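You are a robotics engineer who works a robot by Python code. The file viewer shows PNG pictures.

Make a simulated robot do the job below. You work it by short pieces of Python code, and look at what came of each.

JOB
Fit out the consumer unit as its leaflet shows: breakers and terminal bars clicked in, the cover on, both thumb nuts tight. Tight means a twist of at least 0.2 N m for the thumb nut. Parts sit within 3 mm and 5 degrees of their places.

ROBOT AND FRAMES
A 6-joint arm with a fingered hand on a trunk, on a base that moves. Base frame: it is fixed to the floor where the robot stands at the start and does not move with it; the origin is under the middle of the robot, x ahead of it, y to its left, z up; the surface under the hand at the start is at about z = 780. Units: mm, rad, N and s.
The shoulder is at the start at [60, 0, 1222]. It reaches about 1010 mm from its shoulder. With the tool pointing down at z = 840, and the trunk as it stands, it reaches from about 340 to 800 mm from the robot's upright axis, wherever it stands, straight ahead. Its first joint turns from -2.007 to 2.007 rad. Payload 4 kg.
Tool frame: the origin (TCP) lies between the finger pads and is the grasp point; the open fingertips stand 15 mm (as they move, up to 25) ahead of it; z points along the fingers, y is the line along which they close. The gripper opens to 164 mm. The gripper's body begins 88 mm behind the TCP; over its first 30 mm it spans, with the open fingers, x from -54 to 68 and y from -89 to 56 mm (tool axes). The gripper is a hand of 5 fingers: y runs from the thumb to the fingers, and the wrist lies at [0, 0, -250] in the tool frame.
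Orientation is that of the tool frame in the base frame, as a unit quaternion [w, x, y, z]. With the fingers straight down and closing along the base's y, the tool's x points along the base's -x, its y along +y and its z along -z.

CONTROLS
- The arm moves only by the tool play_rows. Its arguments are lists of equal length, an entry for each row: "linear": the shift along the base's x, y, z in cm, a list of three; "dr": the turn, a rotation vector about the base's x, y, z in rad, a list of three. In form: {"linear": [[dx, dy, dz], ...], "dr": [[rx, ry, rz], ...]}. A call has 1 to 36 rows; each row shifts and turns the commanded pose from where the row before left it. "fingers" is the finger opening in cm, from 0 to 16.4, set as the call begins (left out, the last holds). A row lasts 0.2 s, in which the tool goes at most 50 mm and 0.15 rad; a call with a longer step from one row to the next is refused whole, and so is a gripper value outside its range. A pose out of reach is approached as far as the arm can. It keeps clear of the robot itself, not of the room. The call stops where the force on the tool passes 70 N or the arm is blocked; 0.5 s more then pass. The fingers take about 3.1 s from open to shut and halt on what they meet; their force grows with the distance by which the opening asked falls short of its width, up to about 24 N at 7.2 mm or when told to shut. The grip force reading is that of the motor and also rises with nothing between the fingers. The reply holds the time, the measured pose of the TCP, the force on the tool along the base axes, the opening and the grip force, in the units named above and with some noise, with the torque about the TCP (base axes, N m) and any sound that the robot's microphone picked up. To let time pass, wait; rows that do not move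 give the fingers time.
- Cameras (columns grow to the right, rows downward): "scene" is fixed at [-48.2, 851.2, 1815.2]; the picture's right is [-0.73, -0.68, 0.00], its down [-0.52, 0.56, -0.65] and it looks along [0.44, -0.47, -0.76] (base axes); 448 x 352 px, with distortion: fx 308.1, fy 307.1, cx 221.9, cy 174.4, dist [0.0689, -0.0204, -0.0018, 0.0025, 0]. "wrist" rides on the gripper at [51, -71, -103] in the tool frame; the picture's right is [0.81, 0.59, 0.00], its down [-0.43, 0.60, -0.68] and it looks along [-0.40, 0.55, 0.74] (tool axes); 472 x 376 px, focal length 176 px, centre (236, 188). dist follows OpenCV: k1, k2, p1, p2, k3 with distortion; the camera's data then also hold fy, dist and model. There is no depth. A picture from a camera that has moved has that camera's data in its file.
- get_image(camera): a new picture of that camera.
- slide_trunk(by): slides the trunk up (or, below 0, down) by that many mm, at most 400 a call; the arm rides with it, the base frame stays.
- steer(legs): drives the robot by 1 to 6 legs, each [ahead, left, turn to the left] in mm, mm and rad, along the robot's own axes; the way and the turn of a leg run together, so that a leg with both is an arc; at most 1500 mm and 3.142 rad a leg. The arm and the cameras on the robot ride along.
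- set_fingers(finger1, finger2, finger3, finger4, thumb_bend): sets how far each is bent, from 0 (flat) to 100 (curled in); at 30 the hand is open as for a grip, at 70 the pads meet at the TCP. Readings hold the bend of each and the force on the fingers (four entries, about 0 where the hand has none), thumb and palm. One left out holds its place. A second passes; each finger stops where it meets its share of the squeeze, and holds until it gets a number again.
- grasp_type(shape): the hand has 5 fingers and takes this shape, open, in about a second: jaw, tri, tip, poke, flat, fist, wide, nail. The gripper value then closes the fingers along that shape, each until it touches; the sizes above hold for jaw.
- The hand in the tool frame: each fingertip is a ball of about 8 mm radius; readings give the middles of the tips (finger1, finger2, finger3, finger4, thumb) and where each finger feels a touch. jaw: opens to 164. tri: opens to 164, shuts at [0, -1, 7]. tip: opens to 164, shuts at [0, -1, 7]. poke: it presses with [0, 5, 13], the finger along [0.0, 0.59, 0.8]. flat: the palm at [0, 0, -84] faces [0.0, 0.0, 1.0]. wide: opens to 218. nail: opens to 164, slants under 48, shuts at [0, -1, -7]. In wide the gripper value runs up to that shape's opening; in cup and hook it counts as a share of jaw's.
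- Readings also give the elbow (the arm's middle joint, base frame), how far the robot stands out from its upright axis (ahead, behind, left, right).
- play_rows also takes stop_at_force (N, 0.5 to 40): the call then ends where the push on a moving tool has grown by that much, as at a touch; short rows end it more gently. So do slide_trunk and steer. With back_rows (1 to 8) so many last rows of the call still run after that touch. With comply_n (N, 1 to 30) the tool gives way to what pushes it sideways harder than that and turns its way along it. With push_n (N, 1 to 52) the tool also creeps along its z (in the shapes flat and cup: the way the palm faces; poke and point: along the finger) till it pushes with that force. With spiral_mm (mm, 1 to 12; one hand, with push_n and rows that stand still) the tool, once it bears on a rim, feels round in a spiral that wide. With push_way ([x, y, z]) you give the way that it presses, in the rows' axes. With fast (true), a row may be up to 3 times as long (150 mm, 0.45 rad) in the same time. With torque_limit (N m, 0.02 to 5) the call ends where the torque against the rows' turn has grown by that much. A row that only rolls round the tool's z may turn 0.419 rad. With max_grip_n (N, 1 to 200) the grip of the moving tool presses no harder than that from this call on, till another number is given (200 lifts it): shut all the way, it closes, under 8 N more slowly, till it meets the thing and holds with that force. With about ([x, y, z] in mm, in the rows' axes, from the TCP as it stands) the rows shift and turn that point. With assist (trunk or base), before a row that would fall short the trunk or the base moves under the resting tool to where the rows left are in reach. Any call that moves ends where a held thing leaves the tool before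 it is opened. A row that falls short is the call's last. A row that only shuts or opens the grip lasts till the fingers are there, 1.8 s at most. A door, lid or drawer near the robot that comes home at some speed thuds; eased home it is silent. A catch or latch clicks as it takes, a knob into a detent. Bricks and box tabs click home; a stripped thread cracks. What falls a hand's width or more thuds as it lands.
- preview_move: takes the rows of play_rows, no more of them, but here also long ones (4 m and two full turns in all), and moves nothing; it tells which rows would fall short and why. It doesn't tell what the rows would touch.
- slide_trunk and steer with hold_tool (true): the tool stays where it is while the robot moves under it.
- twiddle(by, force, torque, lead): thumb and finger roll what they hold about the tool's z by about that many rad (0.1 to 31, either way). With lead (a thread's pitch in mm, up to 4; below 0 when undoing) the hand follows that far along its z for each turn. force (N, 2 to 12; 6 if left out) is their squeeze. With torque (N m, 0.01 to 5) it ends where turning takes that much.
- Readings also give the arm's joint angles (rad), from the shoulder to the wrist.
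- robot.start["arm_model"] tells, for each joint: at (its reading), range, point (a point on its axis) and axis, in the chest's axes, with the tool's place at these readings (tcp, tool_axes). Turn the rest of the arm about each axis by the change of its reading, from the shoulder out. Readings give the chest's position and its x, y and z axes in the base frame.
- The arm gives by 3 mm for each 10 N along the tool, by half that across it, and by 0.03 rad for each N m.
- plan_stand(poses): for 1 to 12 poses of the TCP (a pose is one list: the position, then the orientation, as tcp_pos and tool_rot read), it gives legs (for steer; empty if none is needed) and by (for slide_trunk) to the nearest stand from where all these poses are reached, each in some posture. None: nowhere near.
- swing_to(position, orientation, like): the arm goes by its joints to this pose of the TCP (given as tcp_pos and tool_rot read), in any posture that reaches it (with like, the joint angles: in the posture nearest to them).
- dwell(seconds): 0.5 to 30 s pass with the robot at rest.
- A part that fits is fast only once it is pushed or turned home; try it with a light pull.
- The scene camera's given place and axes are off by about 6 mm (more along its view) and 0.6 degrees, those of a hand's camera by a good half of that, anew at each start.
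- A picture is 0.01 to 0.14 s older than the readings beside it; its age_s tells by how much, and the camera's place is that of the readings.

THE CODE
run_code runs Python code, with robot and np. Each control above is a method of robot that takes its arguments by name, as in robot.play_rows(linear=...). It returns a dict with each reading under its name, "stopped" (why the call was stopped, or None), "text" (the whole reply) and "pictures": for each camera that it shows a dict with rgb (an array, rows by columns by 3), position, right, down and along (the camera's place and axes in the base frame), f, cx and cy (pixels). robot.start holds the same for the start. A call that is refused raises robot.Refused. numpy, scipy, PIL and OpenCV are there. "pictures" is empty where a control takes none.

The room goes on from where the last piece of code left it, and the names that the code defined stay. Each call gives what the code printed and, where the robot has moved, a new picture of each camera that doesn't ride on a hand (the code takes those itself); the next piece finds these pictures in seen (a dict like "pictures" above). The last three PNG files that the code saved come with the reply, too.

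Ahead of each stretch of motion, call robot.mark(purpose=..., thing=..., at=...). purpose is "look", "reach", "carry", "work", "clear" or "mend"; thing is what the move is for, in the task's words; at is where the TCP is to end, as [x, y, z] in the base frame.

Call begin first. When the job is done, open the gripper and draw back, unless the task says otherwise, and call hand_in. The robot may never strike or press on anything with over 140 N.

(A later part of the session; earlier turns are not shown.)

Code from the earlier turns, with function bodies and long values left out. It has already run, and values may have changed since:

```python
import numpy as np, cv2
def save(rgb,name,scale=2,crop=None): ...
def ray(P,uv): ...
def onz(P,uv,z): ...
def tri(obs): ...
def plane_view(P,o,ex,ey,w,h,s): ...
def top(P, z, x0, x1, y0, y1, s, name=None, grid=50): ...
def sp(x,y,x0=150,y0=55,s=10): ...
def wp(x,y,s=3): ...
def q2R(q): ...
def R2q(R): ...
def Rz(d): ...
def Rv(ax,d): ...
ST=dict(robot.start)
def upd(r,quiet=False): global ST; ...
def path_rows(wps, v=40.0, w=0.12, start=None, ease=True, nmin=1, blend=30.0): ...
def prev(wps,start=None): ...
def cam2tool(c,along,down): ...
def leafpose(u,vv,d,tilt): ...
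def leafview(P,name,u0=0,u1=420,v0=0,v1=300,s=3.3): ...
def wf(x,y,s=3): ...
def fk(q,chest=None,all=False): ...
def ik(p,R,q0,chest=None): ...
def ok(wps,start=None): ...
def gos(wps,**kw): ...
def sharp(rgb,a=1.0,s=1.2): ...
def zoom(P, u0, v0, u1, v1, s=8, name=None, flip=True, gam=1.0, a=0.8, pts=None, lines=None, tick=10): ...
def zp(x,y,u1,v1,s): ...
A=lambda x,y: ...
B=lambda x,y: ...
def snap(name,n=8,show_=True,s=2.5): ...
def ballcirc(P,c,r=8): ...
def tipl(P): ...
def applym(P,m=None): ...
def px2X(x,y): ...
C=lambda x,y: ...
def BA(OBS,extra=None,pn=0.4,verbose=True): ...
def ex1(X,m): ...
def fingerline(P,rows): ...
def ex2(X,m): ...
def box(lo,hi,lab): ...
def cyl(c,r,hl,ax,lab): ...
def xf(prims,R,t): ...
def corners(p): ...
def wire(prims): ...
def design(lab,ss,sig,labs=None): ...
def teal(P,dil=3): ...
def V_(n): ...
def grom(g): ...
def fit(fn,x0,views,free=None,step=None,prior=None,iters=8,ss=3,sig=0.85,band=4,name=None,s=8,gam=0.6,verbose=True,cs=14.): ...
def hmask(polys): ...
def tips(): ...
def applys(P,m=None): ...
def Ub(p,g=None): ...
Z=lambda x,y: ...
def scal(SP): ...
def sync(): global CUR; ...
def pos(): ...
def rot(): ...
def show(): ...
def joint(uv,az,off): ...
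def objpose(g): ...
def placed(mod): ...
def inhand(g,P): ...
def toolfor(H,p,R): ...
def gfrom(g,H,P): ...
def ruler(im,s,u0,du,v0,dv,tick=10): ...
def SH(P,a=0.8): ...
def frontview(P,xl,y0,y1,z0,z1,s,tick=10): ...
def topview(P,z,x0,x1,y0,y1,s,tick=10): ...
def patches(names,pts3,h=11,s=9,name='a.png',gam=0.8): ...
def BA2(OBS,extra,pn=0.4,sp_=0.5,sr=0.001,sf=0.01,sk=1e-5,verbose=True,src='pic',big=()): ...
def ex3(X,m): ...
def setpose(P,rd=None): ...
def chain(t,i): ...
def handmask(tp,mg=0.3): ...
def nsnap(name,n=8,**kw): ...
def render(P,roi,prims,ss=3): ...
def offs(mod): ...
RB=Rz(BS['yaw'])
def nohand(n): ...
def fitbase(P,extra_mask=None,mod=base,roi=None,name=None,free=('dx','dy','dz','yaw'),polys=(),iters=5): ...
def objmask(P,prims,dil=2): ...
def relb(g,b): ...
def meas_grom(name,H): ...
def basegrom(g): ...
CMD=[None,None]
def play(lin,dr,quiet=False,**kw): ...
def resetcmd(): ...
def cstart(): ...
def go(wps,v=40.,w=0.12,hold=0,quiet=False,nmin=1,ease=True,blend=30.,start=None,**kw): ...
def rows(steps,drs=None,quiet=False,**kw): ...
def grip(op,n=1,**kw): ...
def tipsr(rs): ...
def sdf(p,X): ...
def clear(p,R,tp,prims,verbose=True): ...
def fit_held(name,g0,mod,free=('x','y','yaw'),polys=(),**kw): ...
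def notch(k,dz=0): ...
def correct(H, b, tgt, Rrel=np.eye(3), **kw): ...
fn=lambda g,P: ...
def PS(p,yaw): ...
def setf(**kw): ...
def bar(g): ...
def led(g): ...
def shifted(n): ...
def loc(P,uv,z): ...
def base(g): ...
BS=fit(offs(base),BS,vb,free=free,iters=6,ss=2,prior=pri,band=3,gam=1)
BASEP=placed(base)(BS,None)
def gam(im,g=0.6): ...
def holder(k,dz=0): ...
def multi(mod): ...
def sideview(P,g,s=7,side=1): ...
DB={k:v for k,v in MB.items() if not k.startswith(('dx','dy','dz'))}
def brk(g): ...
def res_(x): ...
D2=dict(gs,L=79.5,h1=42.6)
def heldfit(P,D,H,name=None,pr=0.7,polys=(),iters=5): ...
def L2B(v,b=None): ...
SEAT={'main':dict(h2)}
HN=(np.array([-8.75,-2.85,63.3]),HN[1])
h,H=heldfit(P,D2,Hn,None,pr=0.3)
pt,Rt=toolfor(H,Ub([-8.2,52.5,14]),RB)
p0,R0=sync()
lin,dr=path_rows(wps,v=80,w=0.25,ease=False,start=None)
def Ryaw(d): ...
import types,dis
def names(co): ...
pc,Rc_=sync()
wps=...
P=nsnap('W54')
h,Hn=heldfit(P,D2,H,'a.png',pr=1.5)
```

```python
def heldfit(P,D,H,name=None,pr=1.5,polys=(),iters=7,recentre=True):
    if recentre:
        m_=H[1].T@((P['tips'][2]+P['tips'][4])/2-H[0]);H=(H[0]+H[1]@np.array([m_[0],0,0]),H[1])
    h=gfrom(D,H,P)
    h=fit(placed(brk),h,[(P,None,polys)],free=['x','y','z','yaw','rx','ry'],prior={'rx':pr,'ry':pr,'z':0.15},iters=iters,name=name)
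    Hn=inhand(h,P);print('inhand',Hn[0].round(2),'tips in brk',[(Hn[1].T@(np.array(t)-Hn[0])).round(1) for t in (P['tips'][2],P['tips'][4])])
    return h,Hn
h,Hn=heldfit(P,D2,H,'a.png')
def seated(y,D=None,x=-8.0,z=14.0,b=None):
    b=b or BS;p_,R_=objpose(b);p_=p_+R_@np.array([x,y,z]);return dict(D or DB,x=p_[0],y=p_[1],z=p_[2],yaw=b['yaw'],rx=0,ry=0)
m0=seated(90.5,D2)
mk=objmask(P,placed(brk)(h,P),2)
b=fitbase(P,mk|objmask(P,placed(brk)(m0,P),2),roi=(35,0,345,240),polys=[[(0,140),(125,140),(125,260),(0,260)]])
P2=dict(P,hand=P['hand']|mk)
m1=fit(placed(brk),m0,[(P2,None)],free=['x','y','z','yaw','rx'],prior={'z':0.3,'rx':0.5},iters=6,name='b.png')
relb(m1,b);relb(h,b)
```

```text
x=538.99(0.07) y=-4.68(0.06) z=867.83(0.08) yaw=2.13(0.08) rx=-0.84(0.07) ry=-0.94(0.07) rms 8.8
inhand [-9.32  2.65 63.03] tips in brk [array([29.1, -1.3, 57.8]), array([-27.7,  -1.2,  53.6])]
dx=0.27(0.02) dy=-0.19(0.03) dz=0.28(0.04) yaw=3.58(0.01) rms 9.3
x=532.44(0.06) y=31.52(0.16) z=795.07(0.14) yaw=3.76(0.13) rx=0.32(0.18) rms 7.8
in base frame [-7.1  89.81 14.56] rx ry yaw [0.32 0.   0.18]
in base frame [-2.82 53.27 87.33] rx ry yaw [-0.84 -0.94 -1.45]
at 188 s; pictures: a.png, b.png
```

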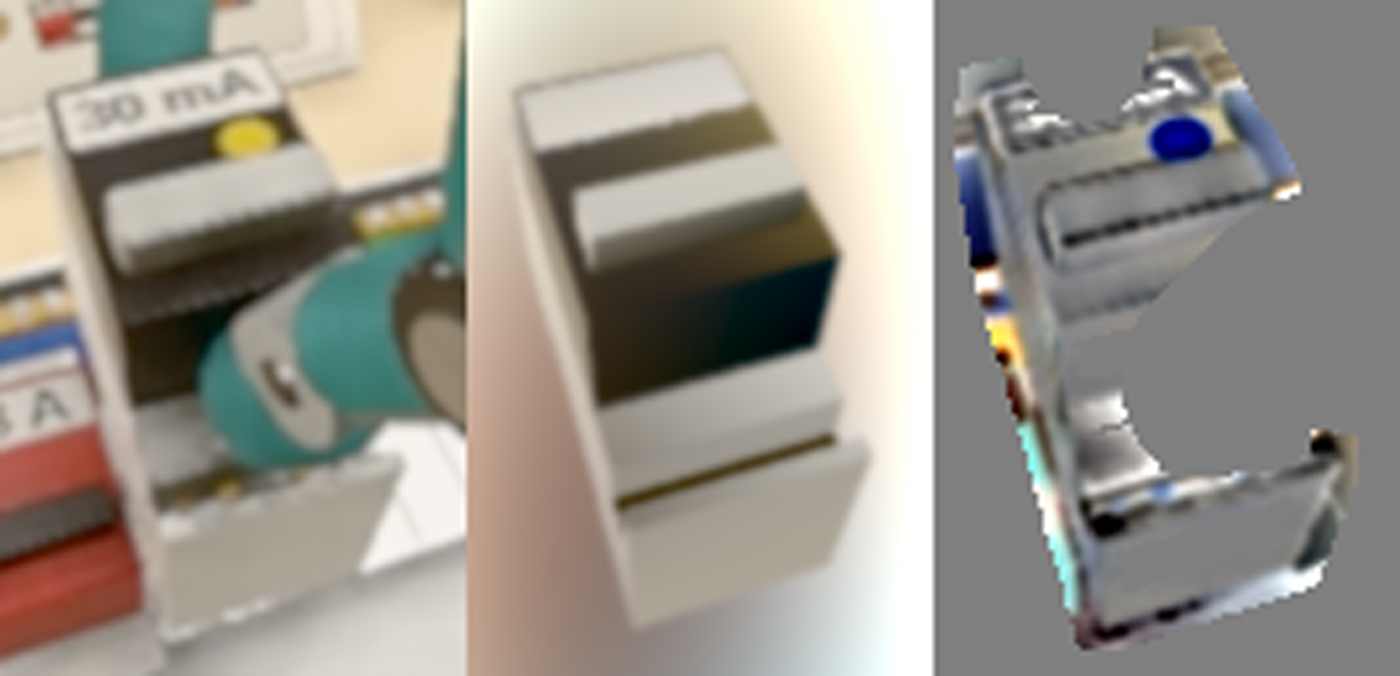

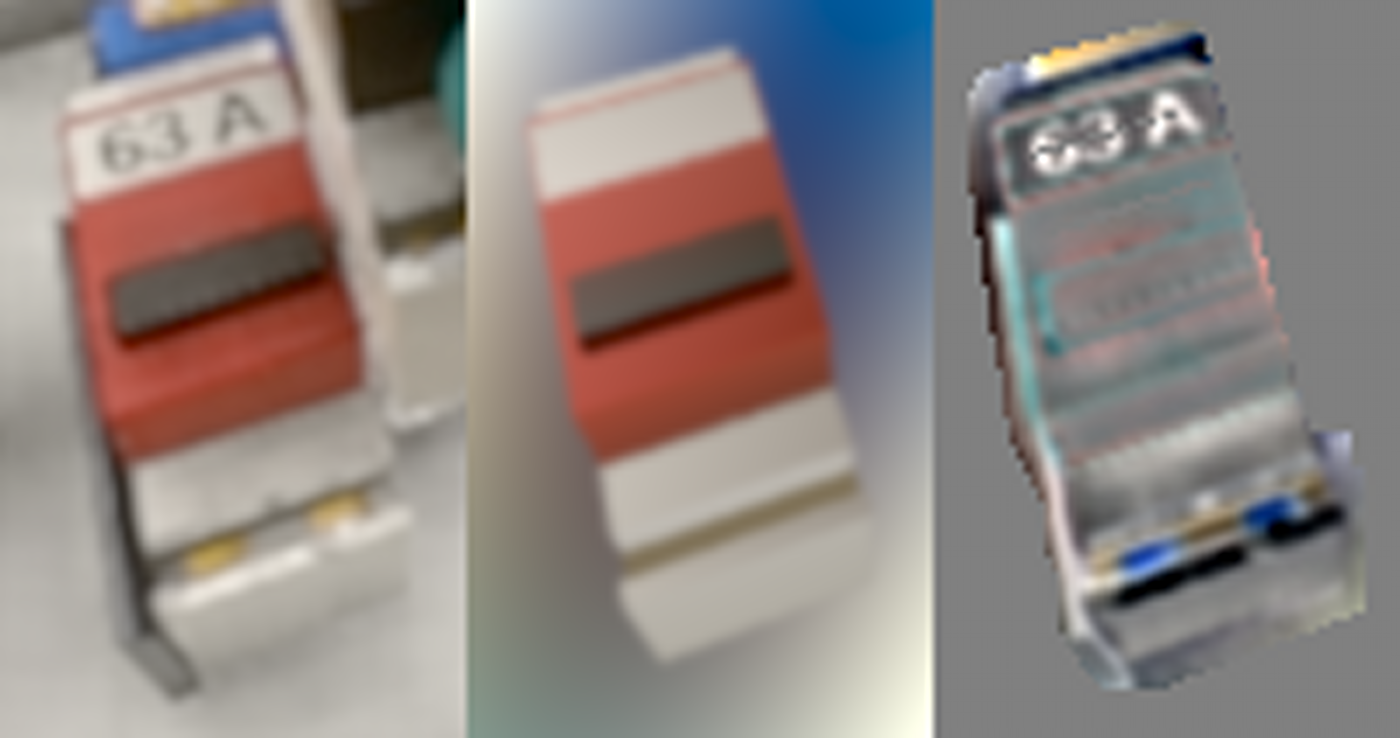

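```python
steps=[L2B([-2.3,-0.7,-3]),L2B([-2.3,-0.7,-4])]+[L2B([0,0,-5])]*9+[L2B([0,0.65,-4.5])]*3
drs=[[0,0,0.0105]]*2+[[0,0,0]]*12
r=rows(steps,drs,stop_at_force=4)
P=nsnap('W55',show_=False)
h,Hn=heldfit(P,D2,Hn,'a.png',pr=1.5)
mk=objmask(P,placed(brk)(h,P),2)
b=fitbase(P,mk|objmask(P,placed(brk)(m0,P),2),roi=(15,20,365,260),polys=[[(0,150),(110,150),(110,260),(0,260)]])
m1=fit(placed(brk),m1,[(dict(P,hand=P['hand']|mk),None)],free=['x','y','z','yaw'],prior={'z':0.3},iters=6)
relb(m1,b);relb(h,b)
zoom(P,170,70,310,225,s=7,name='b.png',gam=0.8)
```

```text
t 190.7 pos [527.5   2.  864.4] rd [527.8, 2.1, 864.5] yaw -67.9 z [ 0.004 -0.004 -1.   ] F [0.1, -1.4, -1.8] M [0.0, -0.01, 0.0] open 98.1 grip 5.8  
   > touch: [-, -, [-17.0, 23.4, 4.8], -, [-1.9, -19.4, 9.3]]
x=535.13(0.09) y=-3.63(0.07) z=801.36(0.09) yaw=2.65(0.10) rx=1.08(0.08) ry=-1.99(0.08) rms 9.1
inhand [-7.79  4.8  63.12] tips in brk [array([28.7, -1.1, 57.4]), array([-28.2,  -1.6,  54.3])]
dx=-0.06(0.02) dy=-0.28(0.02) dz=0.10(0.04) yaw=3.47(0.01) rms 8.8
x=531.83(0.05) y=30.61(0.04) z=795.26(0.09) yaw=3.24(0.08) rms 7.7
in base frame [-7.61 88.99 14.94] rx ry yaw [ 0.32  0.   -0.24]
in base frame [-6.38 54.62 21.03] rx ry yaw [ 1.08 -1.99 -0.82]
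at 191 s; pictures: scene, a.png, b.png
```

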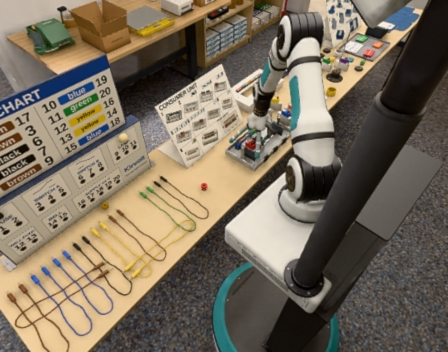

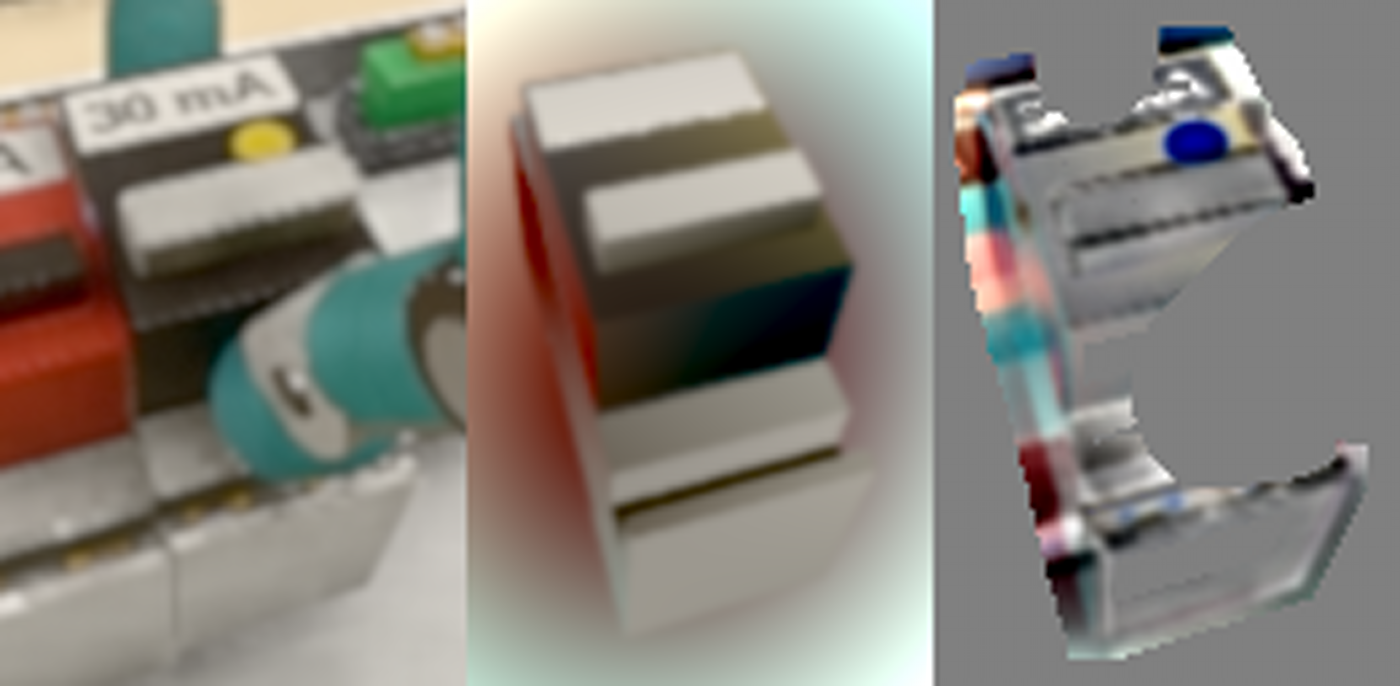

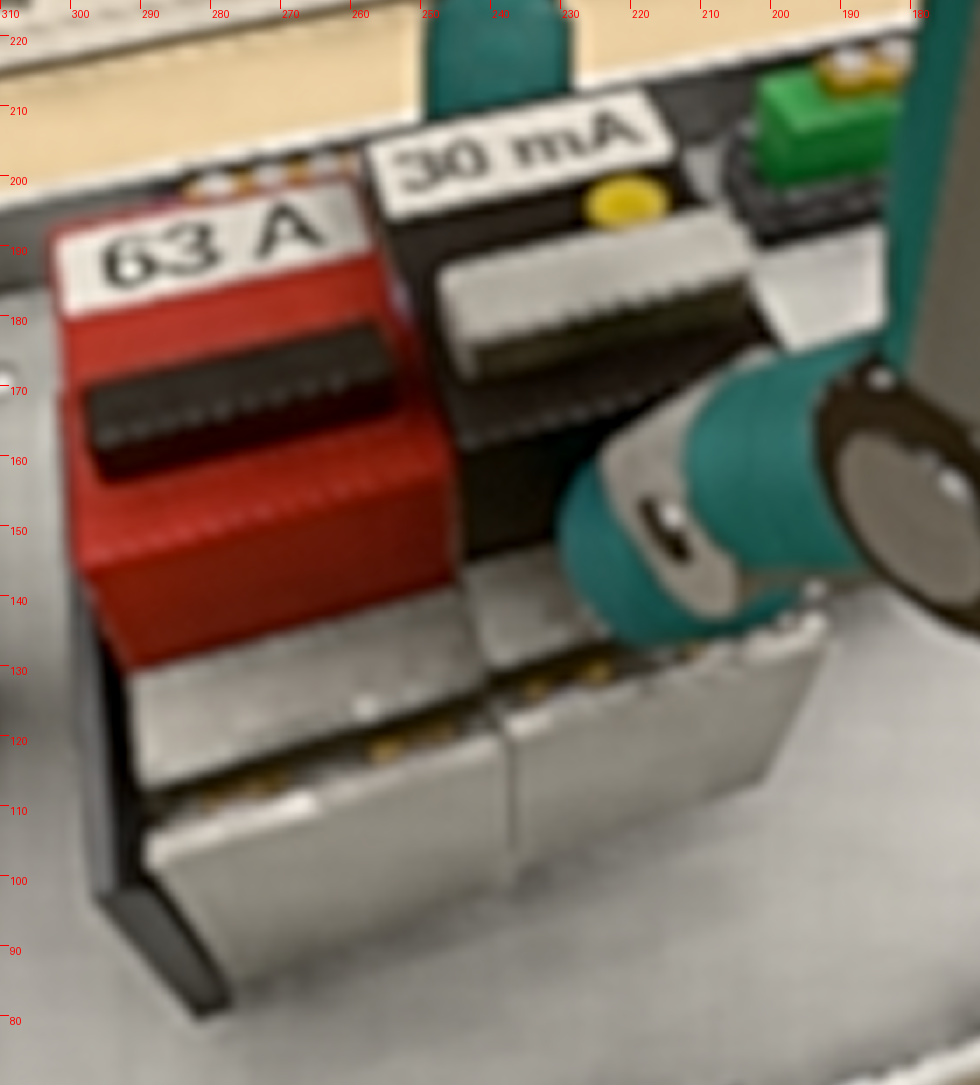

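```python
r=rows([L2B([-0.7,-0.5,-2])]+[[0,0,-2.5]]*4,stop_at_force=4)
robot.mark(purpose='work',thing='RCD',at=[527,2,857])
r=rows([[0,0,0]]*2,push_n=8,spiral_mm=2.5,push_way=[0,0,-1])
P=nsnap('W56',show_=False)
h,Hn=heldfit(P,D2,Hn,None,pr=1.5)
relb(h,b)
zoom(P,170,70,310,225,s=7,name='b.png',gam=0.8)
```

```text
t 192.0 pos [527.8   2.1 858.6] rd [527.8, 2.4, 858.9] yaw -67.8 z [ 0.003 -0.005 -1.   ] F [2.0, -0.3, -2.6] M [0.03, 0.06, 0.04] open 98.1 grip 6.2 STOP stopped in row 4: the force on the tool changed by as much as was asked; the commanded pose now lies on the row's line, as far along as the tool got
   > touch: [-, -, [-18.6, 24.0, 6.8], -, [-2.0, -17.5, 9.9]]
   > heard: snap
   > stopped in row 4: the force on the tool changed by as much as was asked; the commanded pose now lies on the row's line, as far along as the tool got
t 208.9 pos [527.5   2.6 856.7] rd [527.4, 3.1, 856.4] yaw -67.9 z [ 0.003 -0.005 -1.   ] F [-1.4, 3.3, 3.1] M [0.0, 0.06, -0.02] open 98.4 grip 7.7  
   > mean force: [0.39, -0.12, 3.58]
   > touch: [-, -, [-18.4, 23.2, 5.4], -, [-2.4, -19.1, 10.7]]
   > the tool went since the first touch: [0.0, -0.2, -0.6]
x=535.52(0.10) y=-1.89(0.07) z=793.82(0.09) yaw=2.33(0.10) rx=1.91(0.08) ry=-0.24(0.09) rms 9.1
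inhand [-6.8   5.73 62.9 ] tips in brk [array([26.9, -1.8, 58.5]), array([-30. ,  -1. ,  52.7])]
in base frame [-5.89 56.33 13.5 ] rx ry yaw [ 1.91 -0.24 -1.14]
at 209 s; pictures: scene, b.png
```

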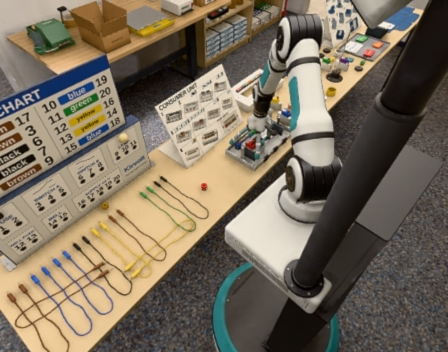

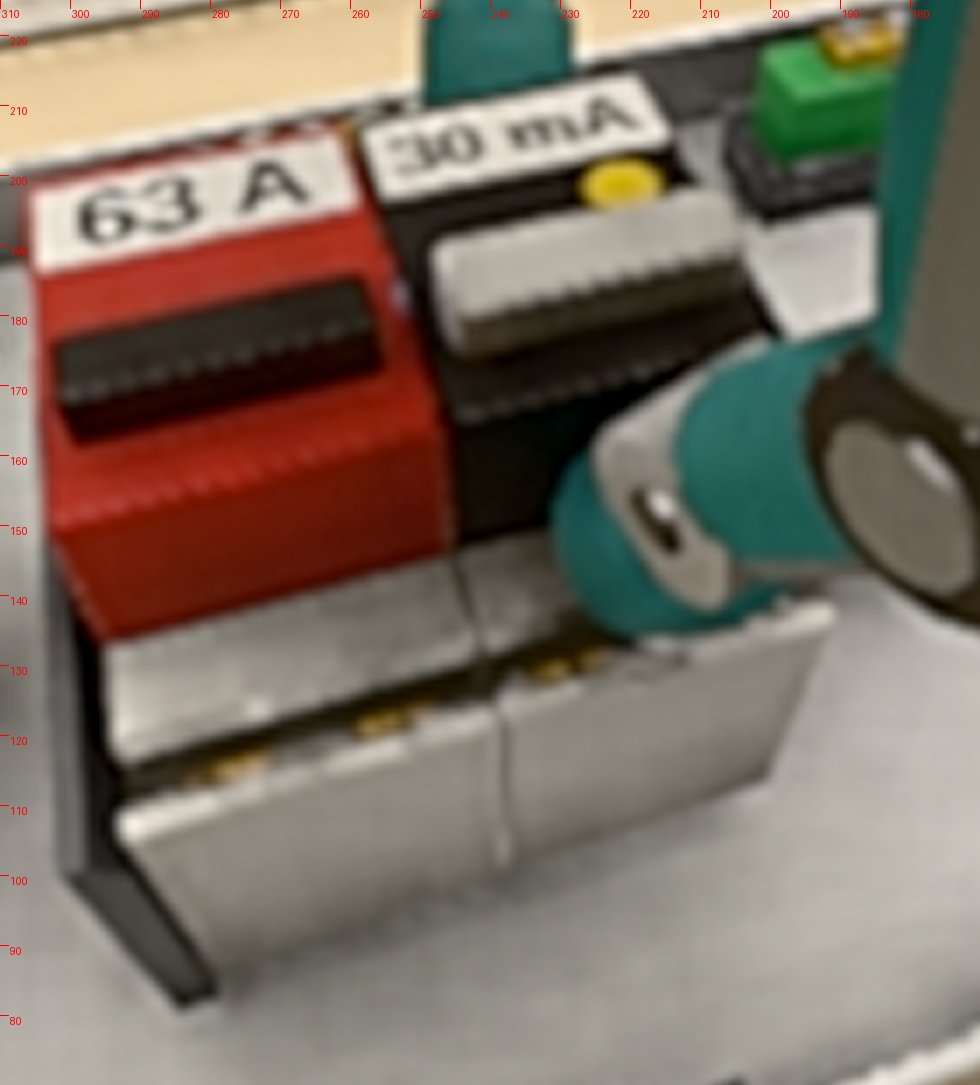

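```python
r=rows([[0,0,1.3]]*4+[[0,0,0]]*3);print(ST['mean force'])
```

```text
t 210.4 pos [527.9   1.8 858.8] rd [527.3, 1.9, 858.6] yaw -67.9 z [ 0.003 -0.001 -1.   ] F [1.3, 2.0, -6.0] M [0.06, 0.08, 0.03] open 98.4 grip 6.2  
   > mean force: [0.42, 2.99, -6.17]
   > touch: [-, -, [-18.1, 24.6, 5.5], -, [-1.8, -18.3, 10.6]]
[0.42, 2.99, -6.17]
at 210 s; pictures: scene
```

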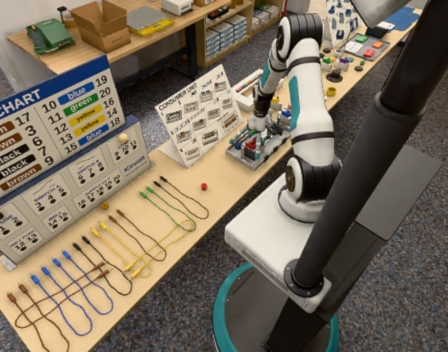

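```python
robot.mark(purpose='clear',thing='RCD',at=[560,30,950])
setf(finger3=54,thumb_bend=56)
pc,Rc_=sync()
gos([(pc+[0,0,45],Rc_),(np.array([550,15,950.]),Ryaw(-68.5))],v=35,hold=1,blend=20)
P=nsnap('W57',show_=False);save(sharp(P['rgb'],0.6)[::-1,::-1],'a.png',2.5)
robot.mark(purpose='reach',thing='green breaker',at=[660,-240,890])
r=upd(robot.steer(legs=[[0,-300,0]]));resetcmd();print(ST['robot x, y, heading'] if 'robot x, y, heading' in ST else ST['text'])
P=nsnap('W58')
```

```text
t 211.5 pos [527.4   1.  860.6] rd [527.7, 1.0, 860.7] yaw -67.9 z [ 0.005 -0.005 -1.   ] F [-0.1, -0.7, 0.0] M [-0.01, 0.0, 0.0] open 97.3 grip 0.0  
   > mean force: [0.18, 0.84, -1.77]
tips [[111.2, -35.8, -9.8], [69.3, 95.7, -11.9], [-24.5, 33.1, 6.7], [-110.8, -36.2, -9.7], [0.7, -36.6, 7.1]] bend [6.0, 0.0, 54.0, 9.0, 57.0] ff [0.0, 0.0, 0.1, 0.0, 0.0, 0.0]
t 212.8 pos [550.9  15.  950.5] rd [551.0, 16.2, 950.5] yaw -68.5 z [-0.    -0.003 -1.   ] F [0.5, -0.1, -0.4] M [0.0, 0.03, 0.02] open 97.2 grip 0.0  
t 215.2 pos [ 549.2 -284.9  949.4] rd [549.8, -284.0, 949.0] yaw -68.4 z [ 0.001 -0.001 -1.   ] F [0.3, 0.0, 0.2] M [0.0, -0.04, -0.02] open 97.2 grip 0.1  
[59.2, 32.0, 0.001]
at 215 s; pictures: scene, a.png, w.png
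```

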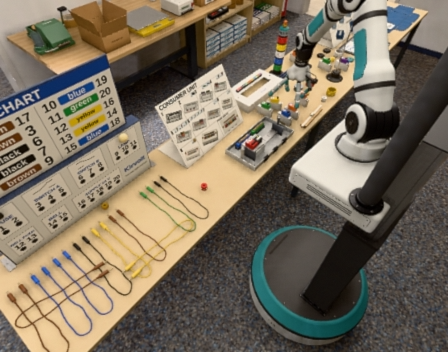

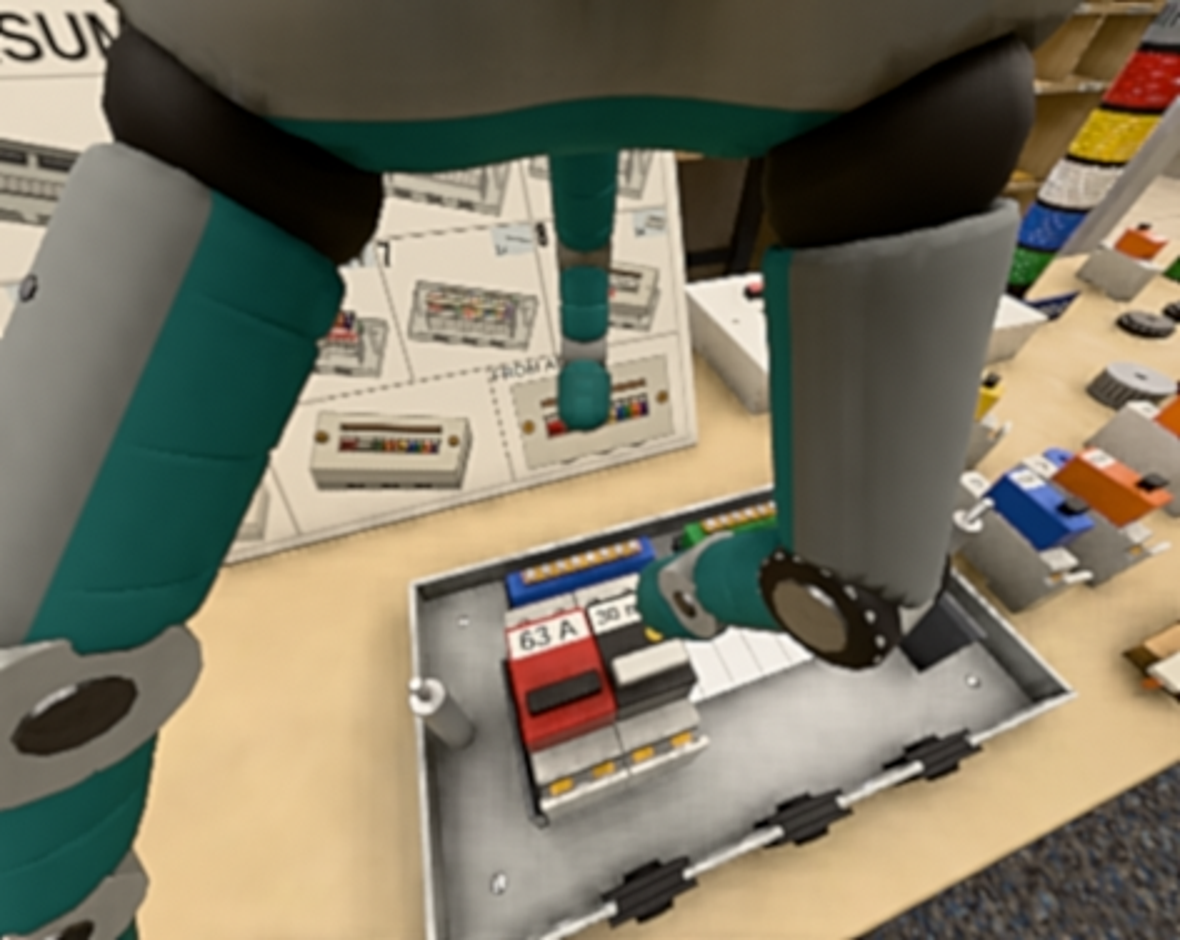

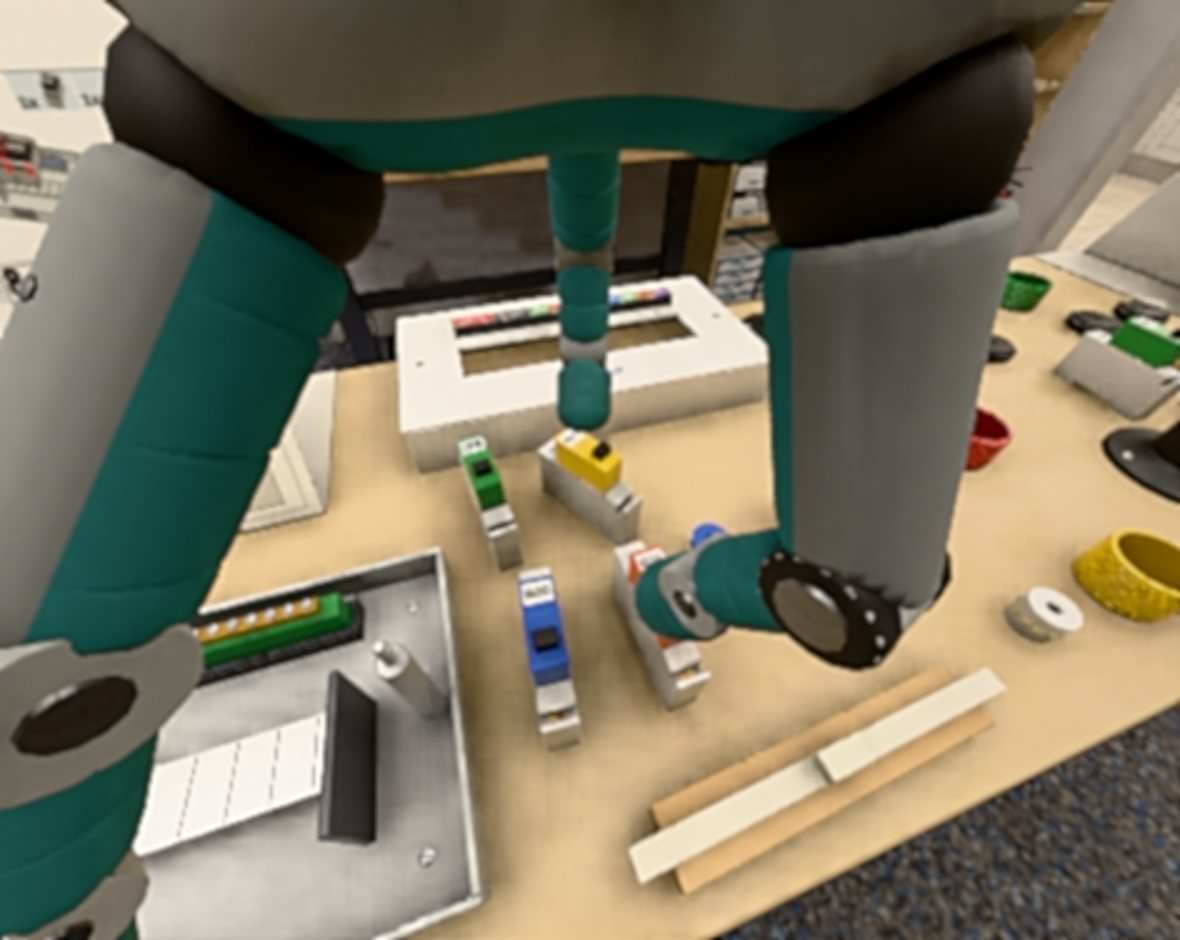

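```python
DB=dict(D2,w=17.3,ti=3.2,li=0.7,tl=8,ni=0.1)
P=V_('W58')
def px(P,x,y): return (471.5-x/2.5+0.2,375.5-y/2.5+0.2)
def guess(P,lab,tog):
    a=onz(P,px(P,*lab),780.4+66);t=onz(P,px(P,*tog),780.4+73);d=a-t;yw=np.degrees(np.arctan2(d[1],d[0]));u=d[:2]/np.linalg.norm(d[:2]);c_=(a[:2]-14.6*u+t[:2]+11*u)/2
    return dict(DB,x=c_[0],y=c_[1],z=780.4,yaw=yw,rx=0,ry=0)
M={}
M['blue']=guess(P,(537,592),(545,637));M['green1']=guess(P,(473,446),(482,466));M['yellow']=guess(P,(571,437),(601,448))
M['orange1']=dict(M['blue'],x=555,y=-332,yaw=-3)
for k in M: print(k,[round(M[k][j],1) for j in('x','y','yaw')])
M['blue']=fit(placed(brk),M['blue'],[(P,None)],free=['x','y','yaw'],iters=8)
M['blue']=fit(placed(brk),M['blue'],[(P,None)],free=['x','y','yaw','w','ti','li'],iters=4,name='a.png')
for k in ['green1','yellow','orange1']: M[k]=fit(placed(brk),M[k],[(P,None)],free=['x','y','yaw'],iters=8)
zoom(P,170,60,310,220,s=7,name='b.png',gam=0.9,lines=sum([wire(placed(brk)(M[k],P)) for k in M],[]))
zoom(P,170,60,310,220,s=7,name='c.png',gam=0.9)
```

```text
blue [np.float64(558.6), np.float64(-265.6), np.float64(-0.5)]
green1 [np.float64(670.9), np.float64(-245.5), np.float64(10.2)]
yellow [np.float64(665.8), np.float64(-315.0), np.float64(33.7)]
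orange1 [555, -332, -3]
x=558.27(0.04) y=-266.10(0.06) yaw=-1.56(0.15) rms 7.3
x=558.31(0.04) y=-266.09(0.06) yaw=-1.43(0.16) w=17.31(0.12) ti=2.51(0.13) li=0.50(0.10) rms 7.3
x=670.45(0.10) y=-245.46(0.08) yaw=10.42(0.21) rms 7.4
x=663.94(0.11) y=-315.27(0.09) yaw=34.71(0.27) rms 8.2
x=559.20(0.08) y=-328.10(0.11) yaw=6.22(0.21) rms 7.9
at 215 s; pictures: a.png, b.png, c.png
```

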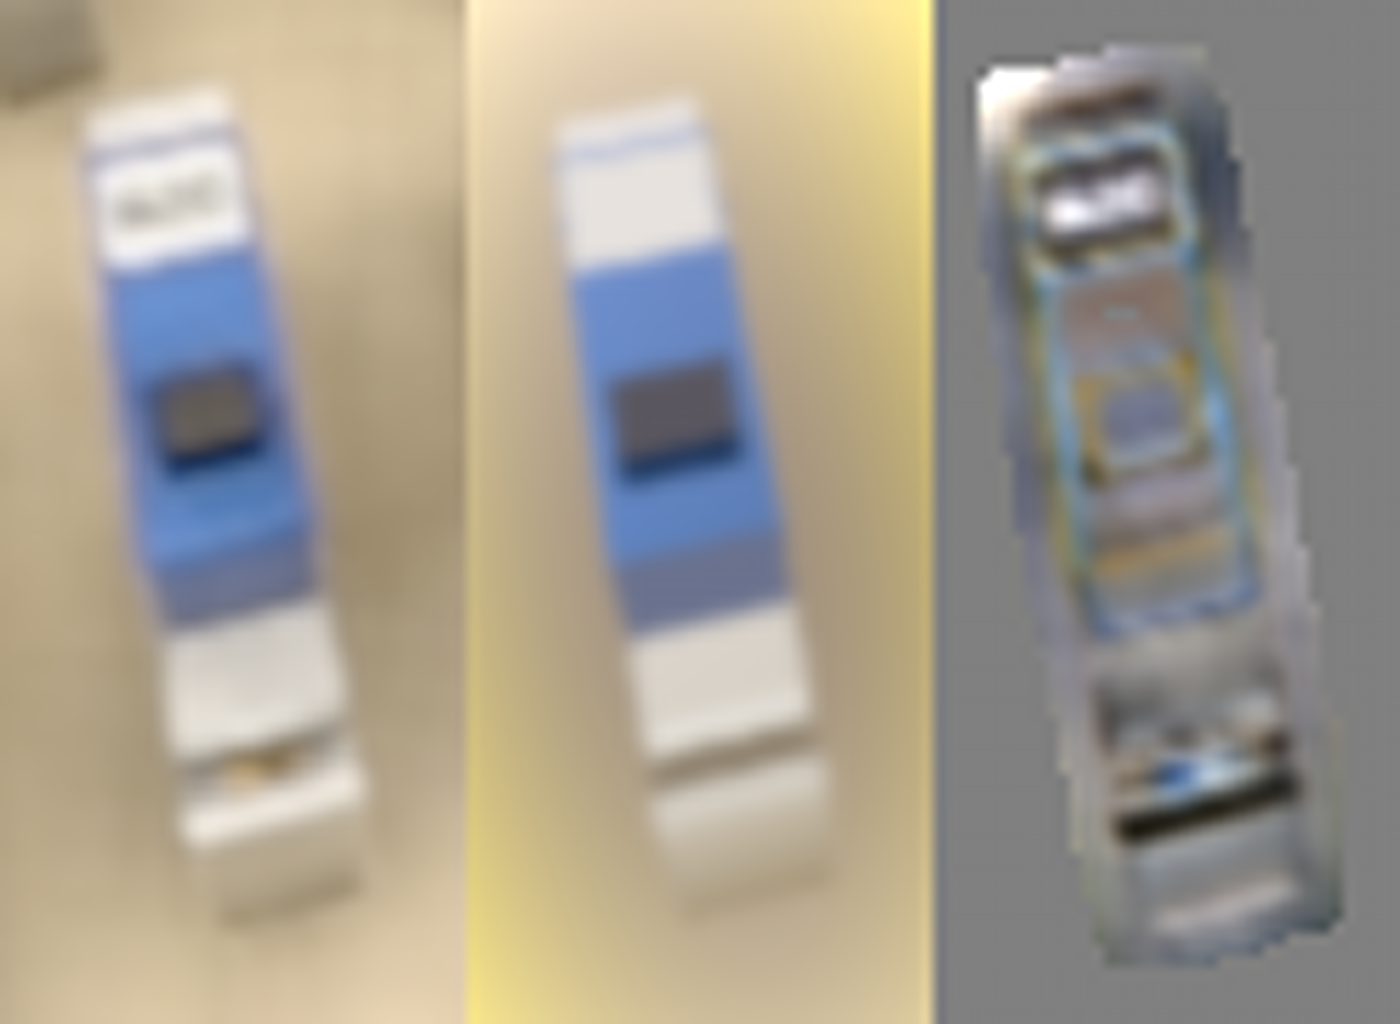

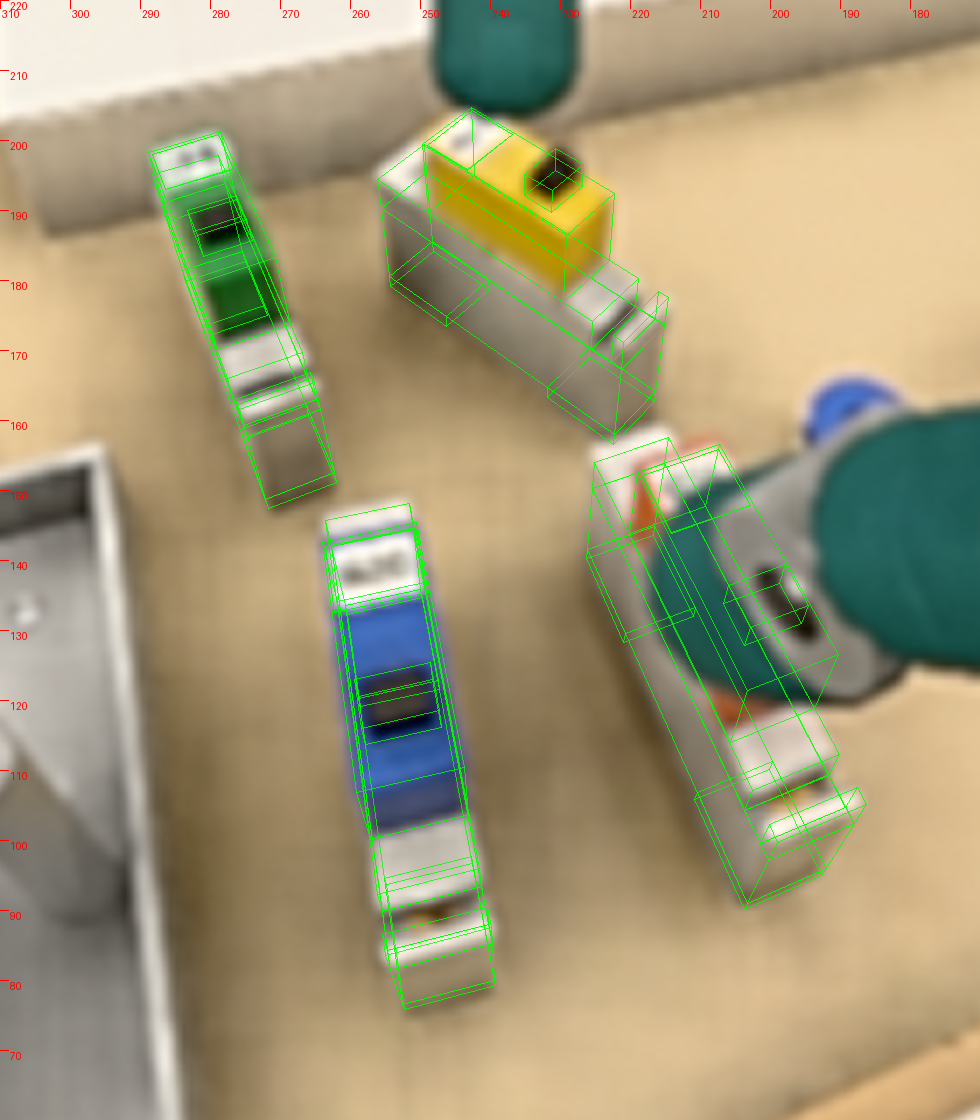

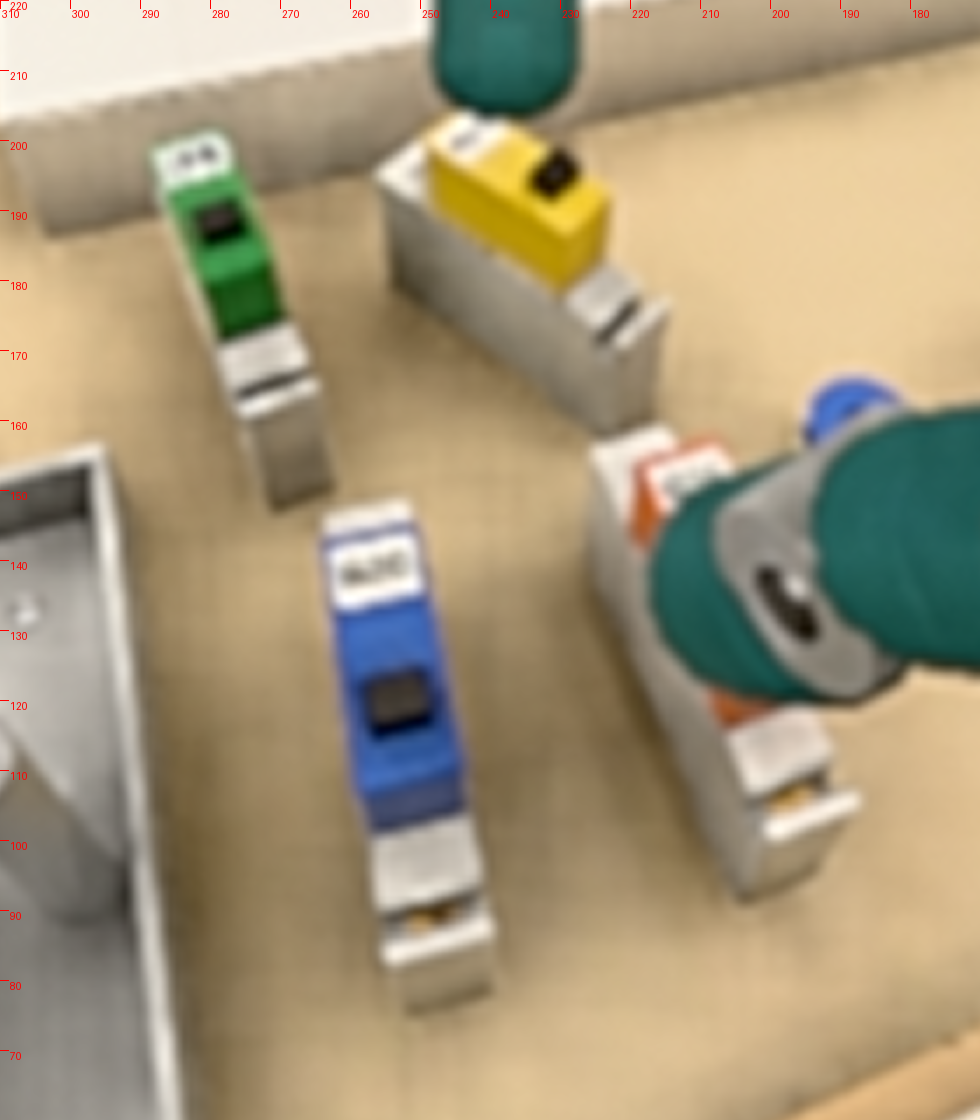

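```python
bl=onz(P,px(P,421,470),780.4);print('bottom front left',bl)
for z in (825,830,835,840,845):
    f=lambda x,y: onz(P,px(P,x,y),z)
    print(z,'FL',f(403,432).round(0),'BL',f(397,318).round(0),'BR',f(695,278).round(0),'holes',f(419,363).round(0),f(715,315).round(0),np.linalg.norm(f(419,363)-f(715,315)).round(1))
zoom(P,150,170,330,280,s=7,name='a.png',gam=1.3)
zoom(P,55,5,235,125,s=7,name='b.png',gam=1.3)
zoom(P,0,100,110,290,s=6,name='c.png',gam=1.0)
```

```text
bottom front left [ 739.67571521 -191.7123492   780.4       ]
825 FL [ 737. -191.  825.] BL [ 915. -180.  825.] BR [ 925. -507.  825.] holes [ 827. -202.  825.] [ 841. -493.  825.] 290.8
830 FL [ 731. -193.  830.] BL [ 905. -182.  830.] BR [ 914. -502.  830.] holes [ 819. -203.  830.] [ 832. -487.  830.] 284.3
835 FL [ 725. -194.  835.] BL [ 895. -184.  835.] BR [ 904. -497.  835.] holes [ 811. -205.  835.] [ 824. -482.  835.] 277.7
840 FL [ 719. -196.  840.] BL [ 884. -186.  840.] BR [ 894. -491.  840.] holes [ 803. -206.  840.] [ 815. -477.  840.] 271.2
845 FL [ 713. -198.  845.] BL [ 874. -188.  845.] BR [ 883. -486.  845.] holes [ 795. -208.  845.] [ 807. -472.  845.] 264.6
at 215 s; pictures: a.png, b.png, c.png
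```

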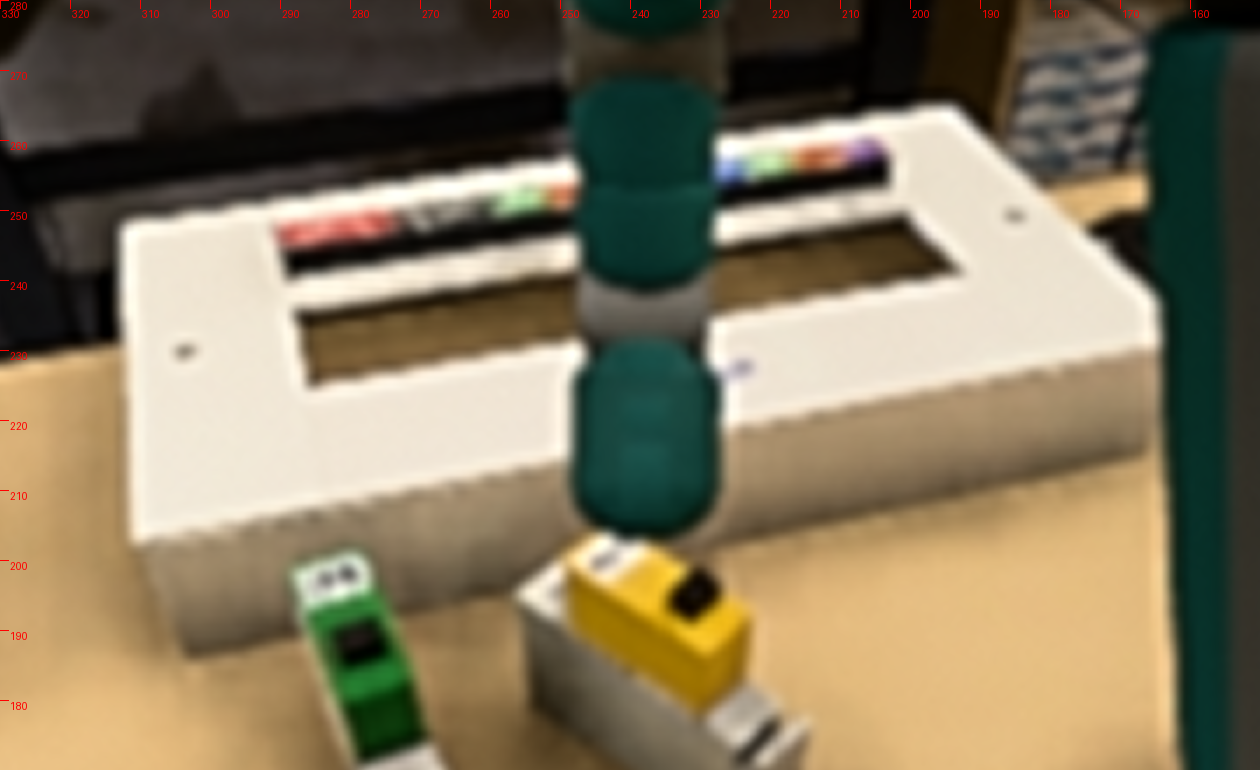

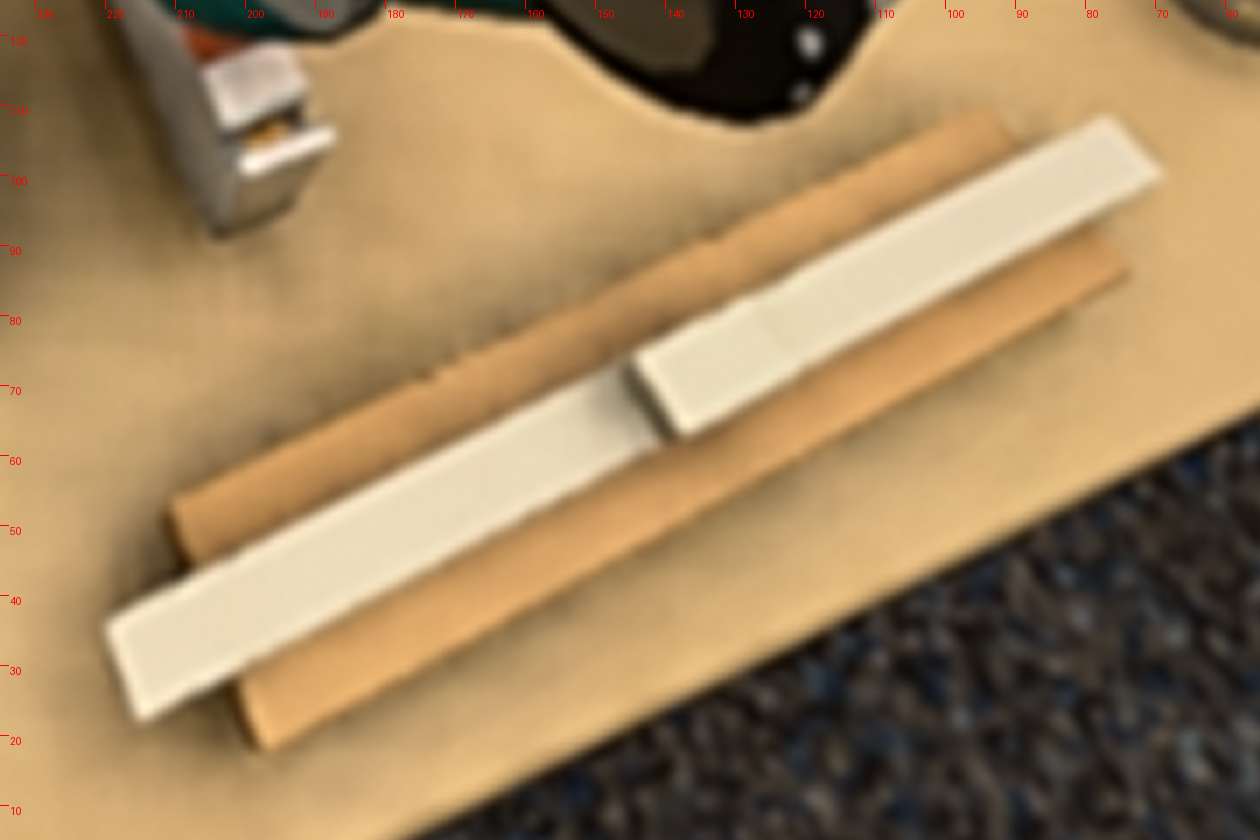

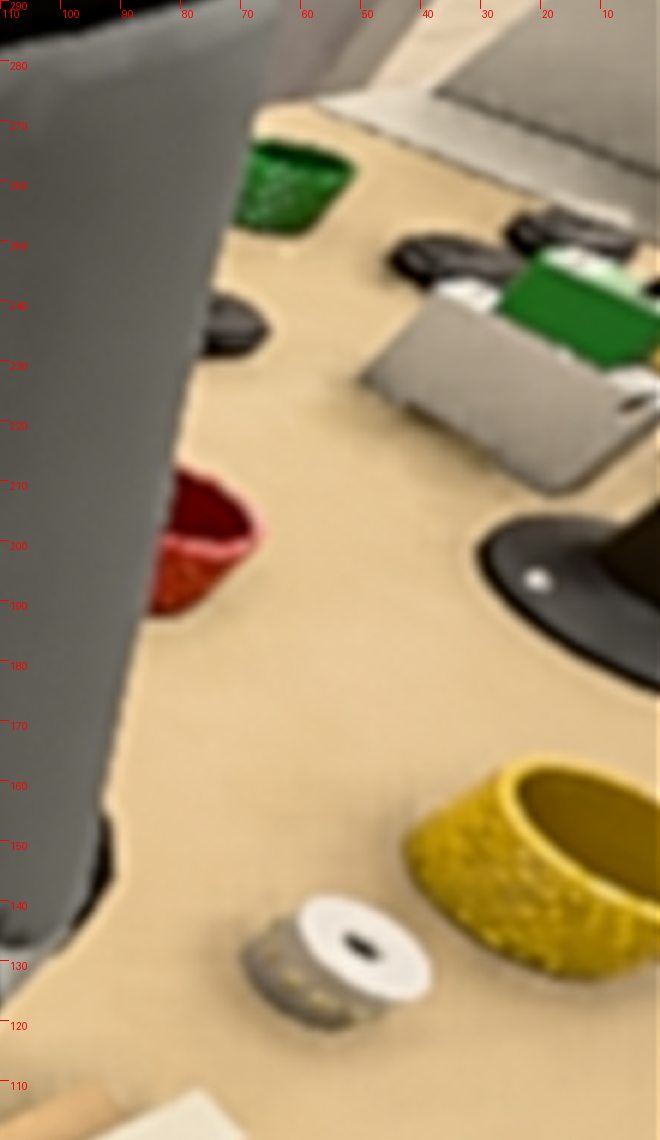

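```python
DB.update(ti=2.8,li=0.55)
COV=[box([732,-520,780],[915,-185,832],60),box([850,-470,830],[880,-230,848],61)]
def obstacles(skip=None):
    o=list(BASEP)+COV
    for k in M:
        if k!=skip: o+=placed(brk)(M[k],None)
    for k in SEAT: o+=placed(brk)(SEAT[k],None)
    return o
SEAT={'main':seated(89.8,D2,x=-7.3),'rcd':seated(54,D2,x=-7.3)}
HN=(np.array([-9.2,-1.45,63.3]),HN[1])
def wname():
    global WN
    WN+=1;return 'W%d'%WN
WN=58
def hover(key,via=(),v=40,h=46,label=None,name='a.png'):
    pt,Rt=toolfor(HN,*objpose(M[key]));print('grasp',pt.round(1));assert clear(pt,Rt,np.array(ST['fingertips']),obstacles(key))>5
    robot.mark(purpose='reach',thing=label or key+' breaker',at=pt.round().tolist())
    gos(list(via)+[(pt+[0,0,h+18],Rt),(pt+[0,0,h],Rt)],v=v,hold=1,blend=22,w=0.13)
    P=nsnap(wname(),show_=False)
    M[key]=fit(placed(brk),M[key],[(P,None)],free=['x','y','yaw'],iters=8,name=name);return P
P=hover('green1');save(sharp(P['rgb'],0.6)[::-1,::-1],'w.png',2.5)
```

```text
grasp [ 667.4 -236.7  843.7]
f1 22.0(lab8 link0) | f2 52.0(lab60 link0) | f3 15.1(lab60 link0) | f4 24.4(lab2 link0) | th 31.1(lab1 link0)
t 216.8 pos [ 668.8 -237.   889.5] rd [669.3, -235.7, 889.1] yaw -61.5 z [-0.001  0.003 -1.   ] F [0.8, 0.2, 0.4] M [-0.03, 0.01, -0.02] open 97.2 grip 0.0  
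x=670.51(0.04) y=-246.80(0.05) yaw=10.64(0.12) rms 7.0
at 217 s; pictures: scene, a.png, w.png
```

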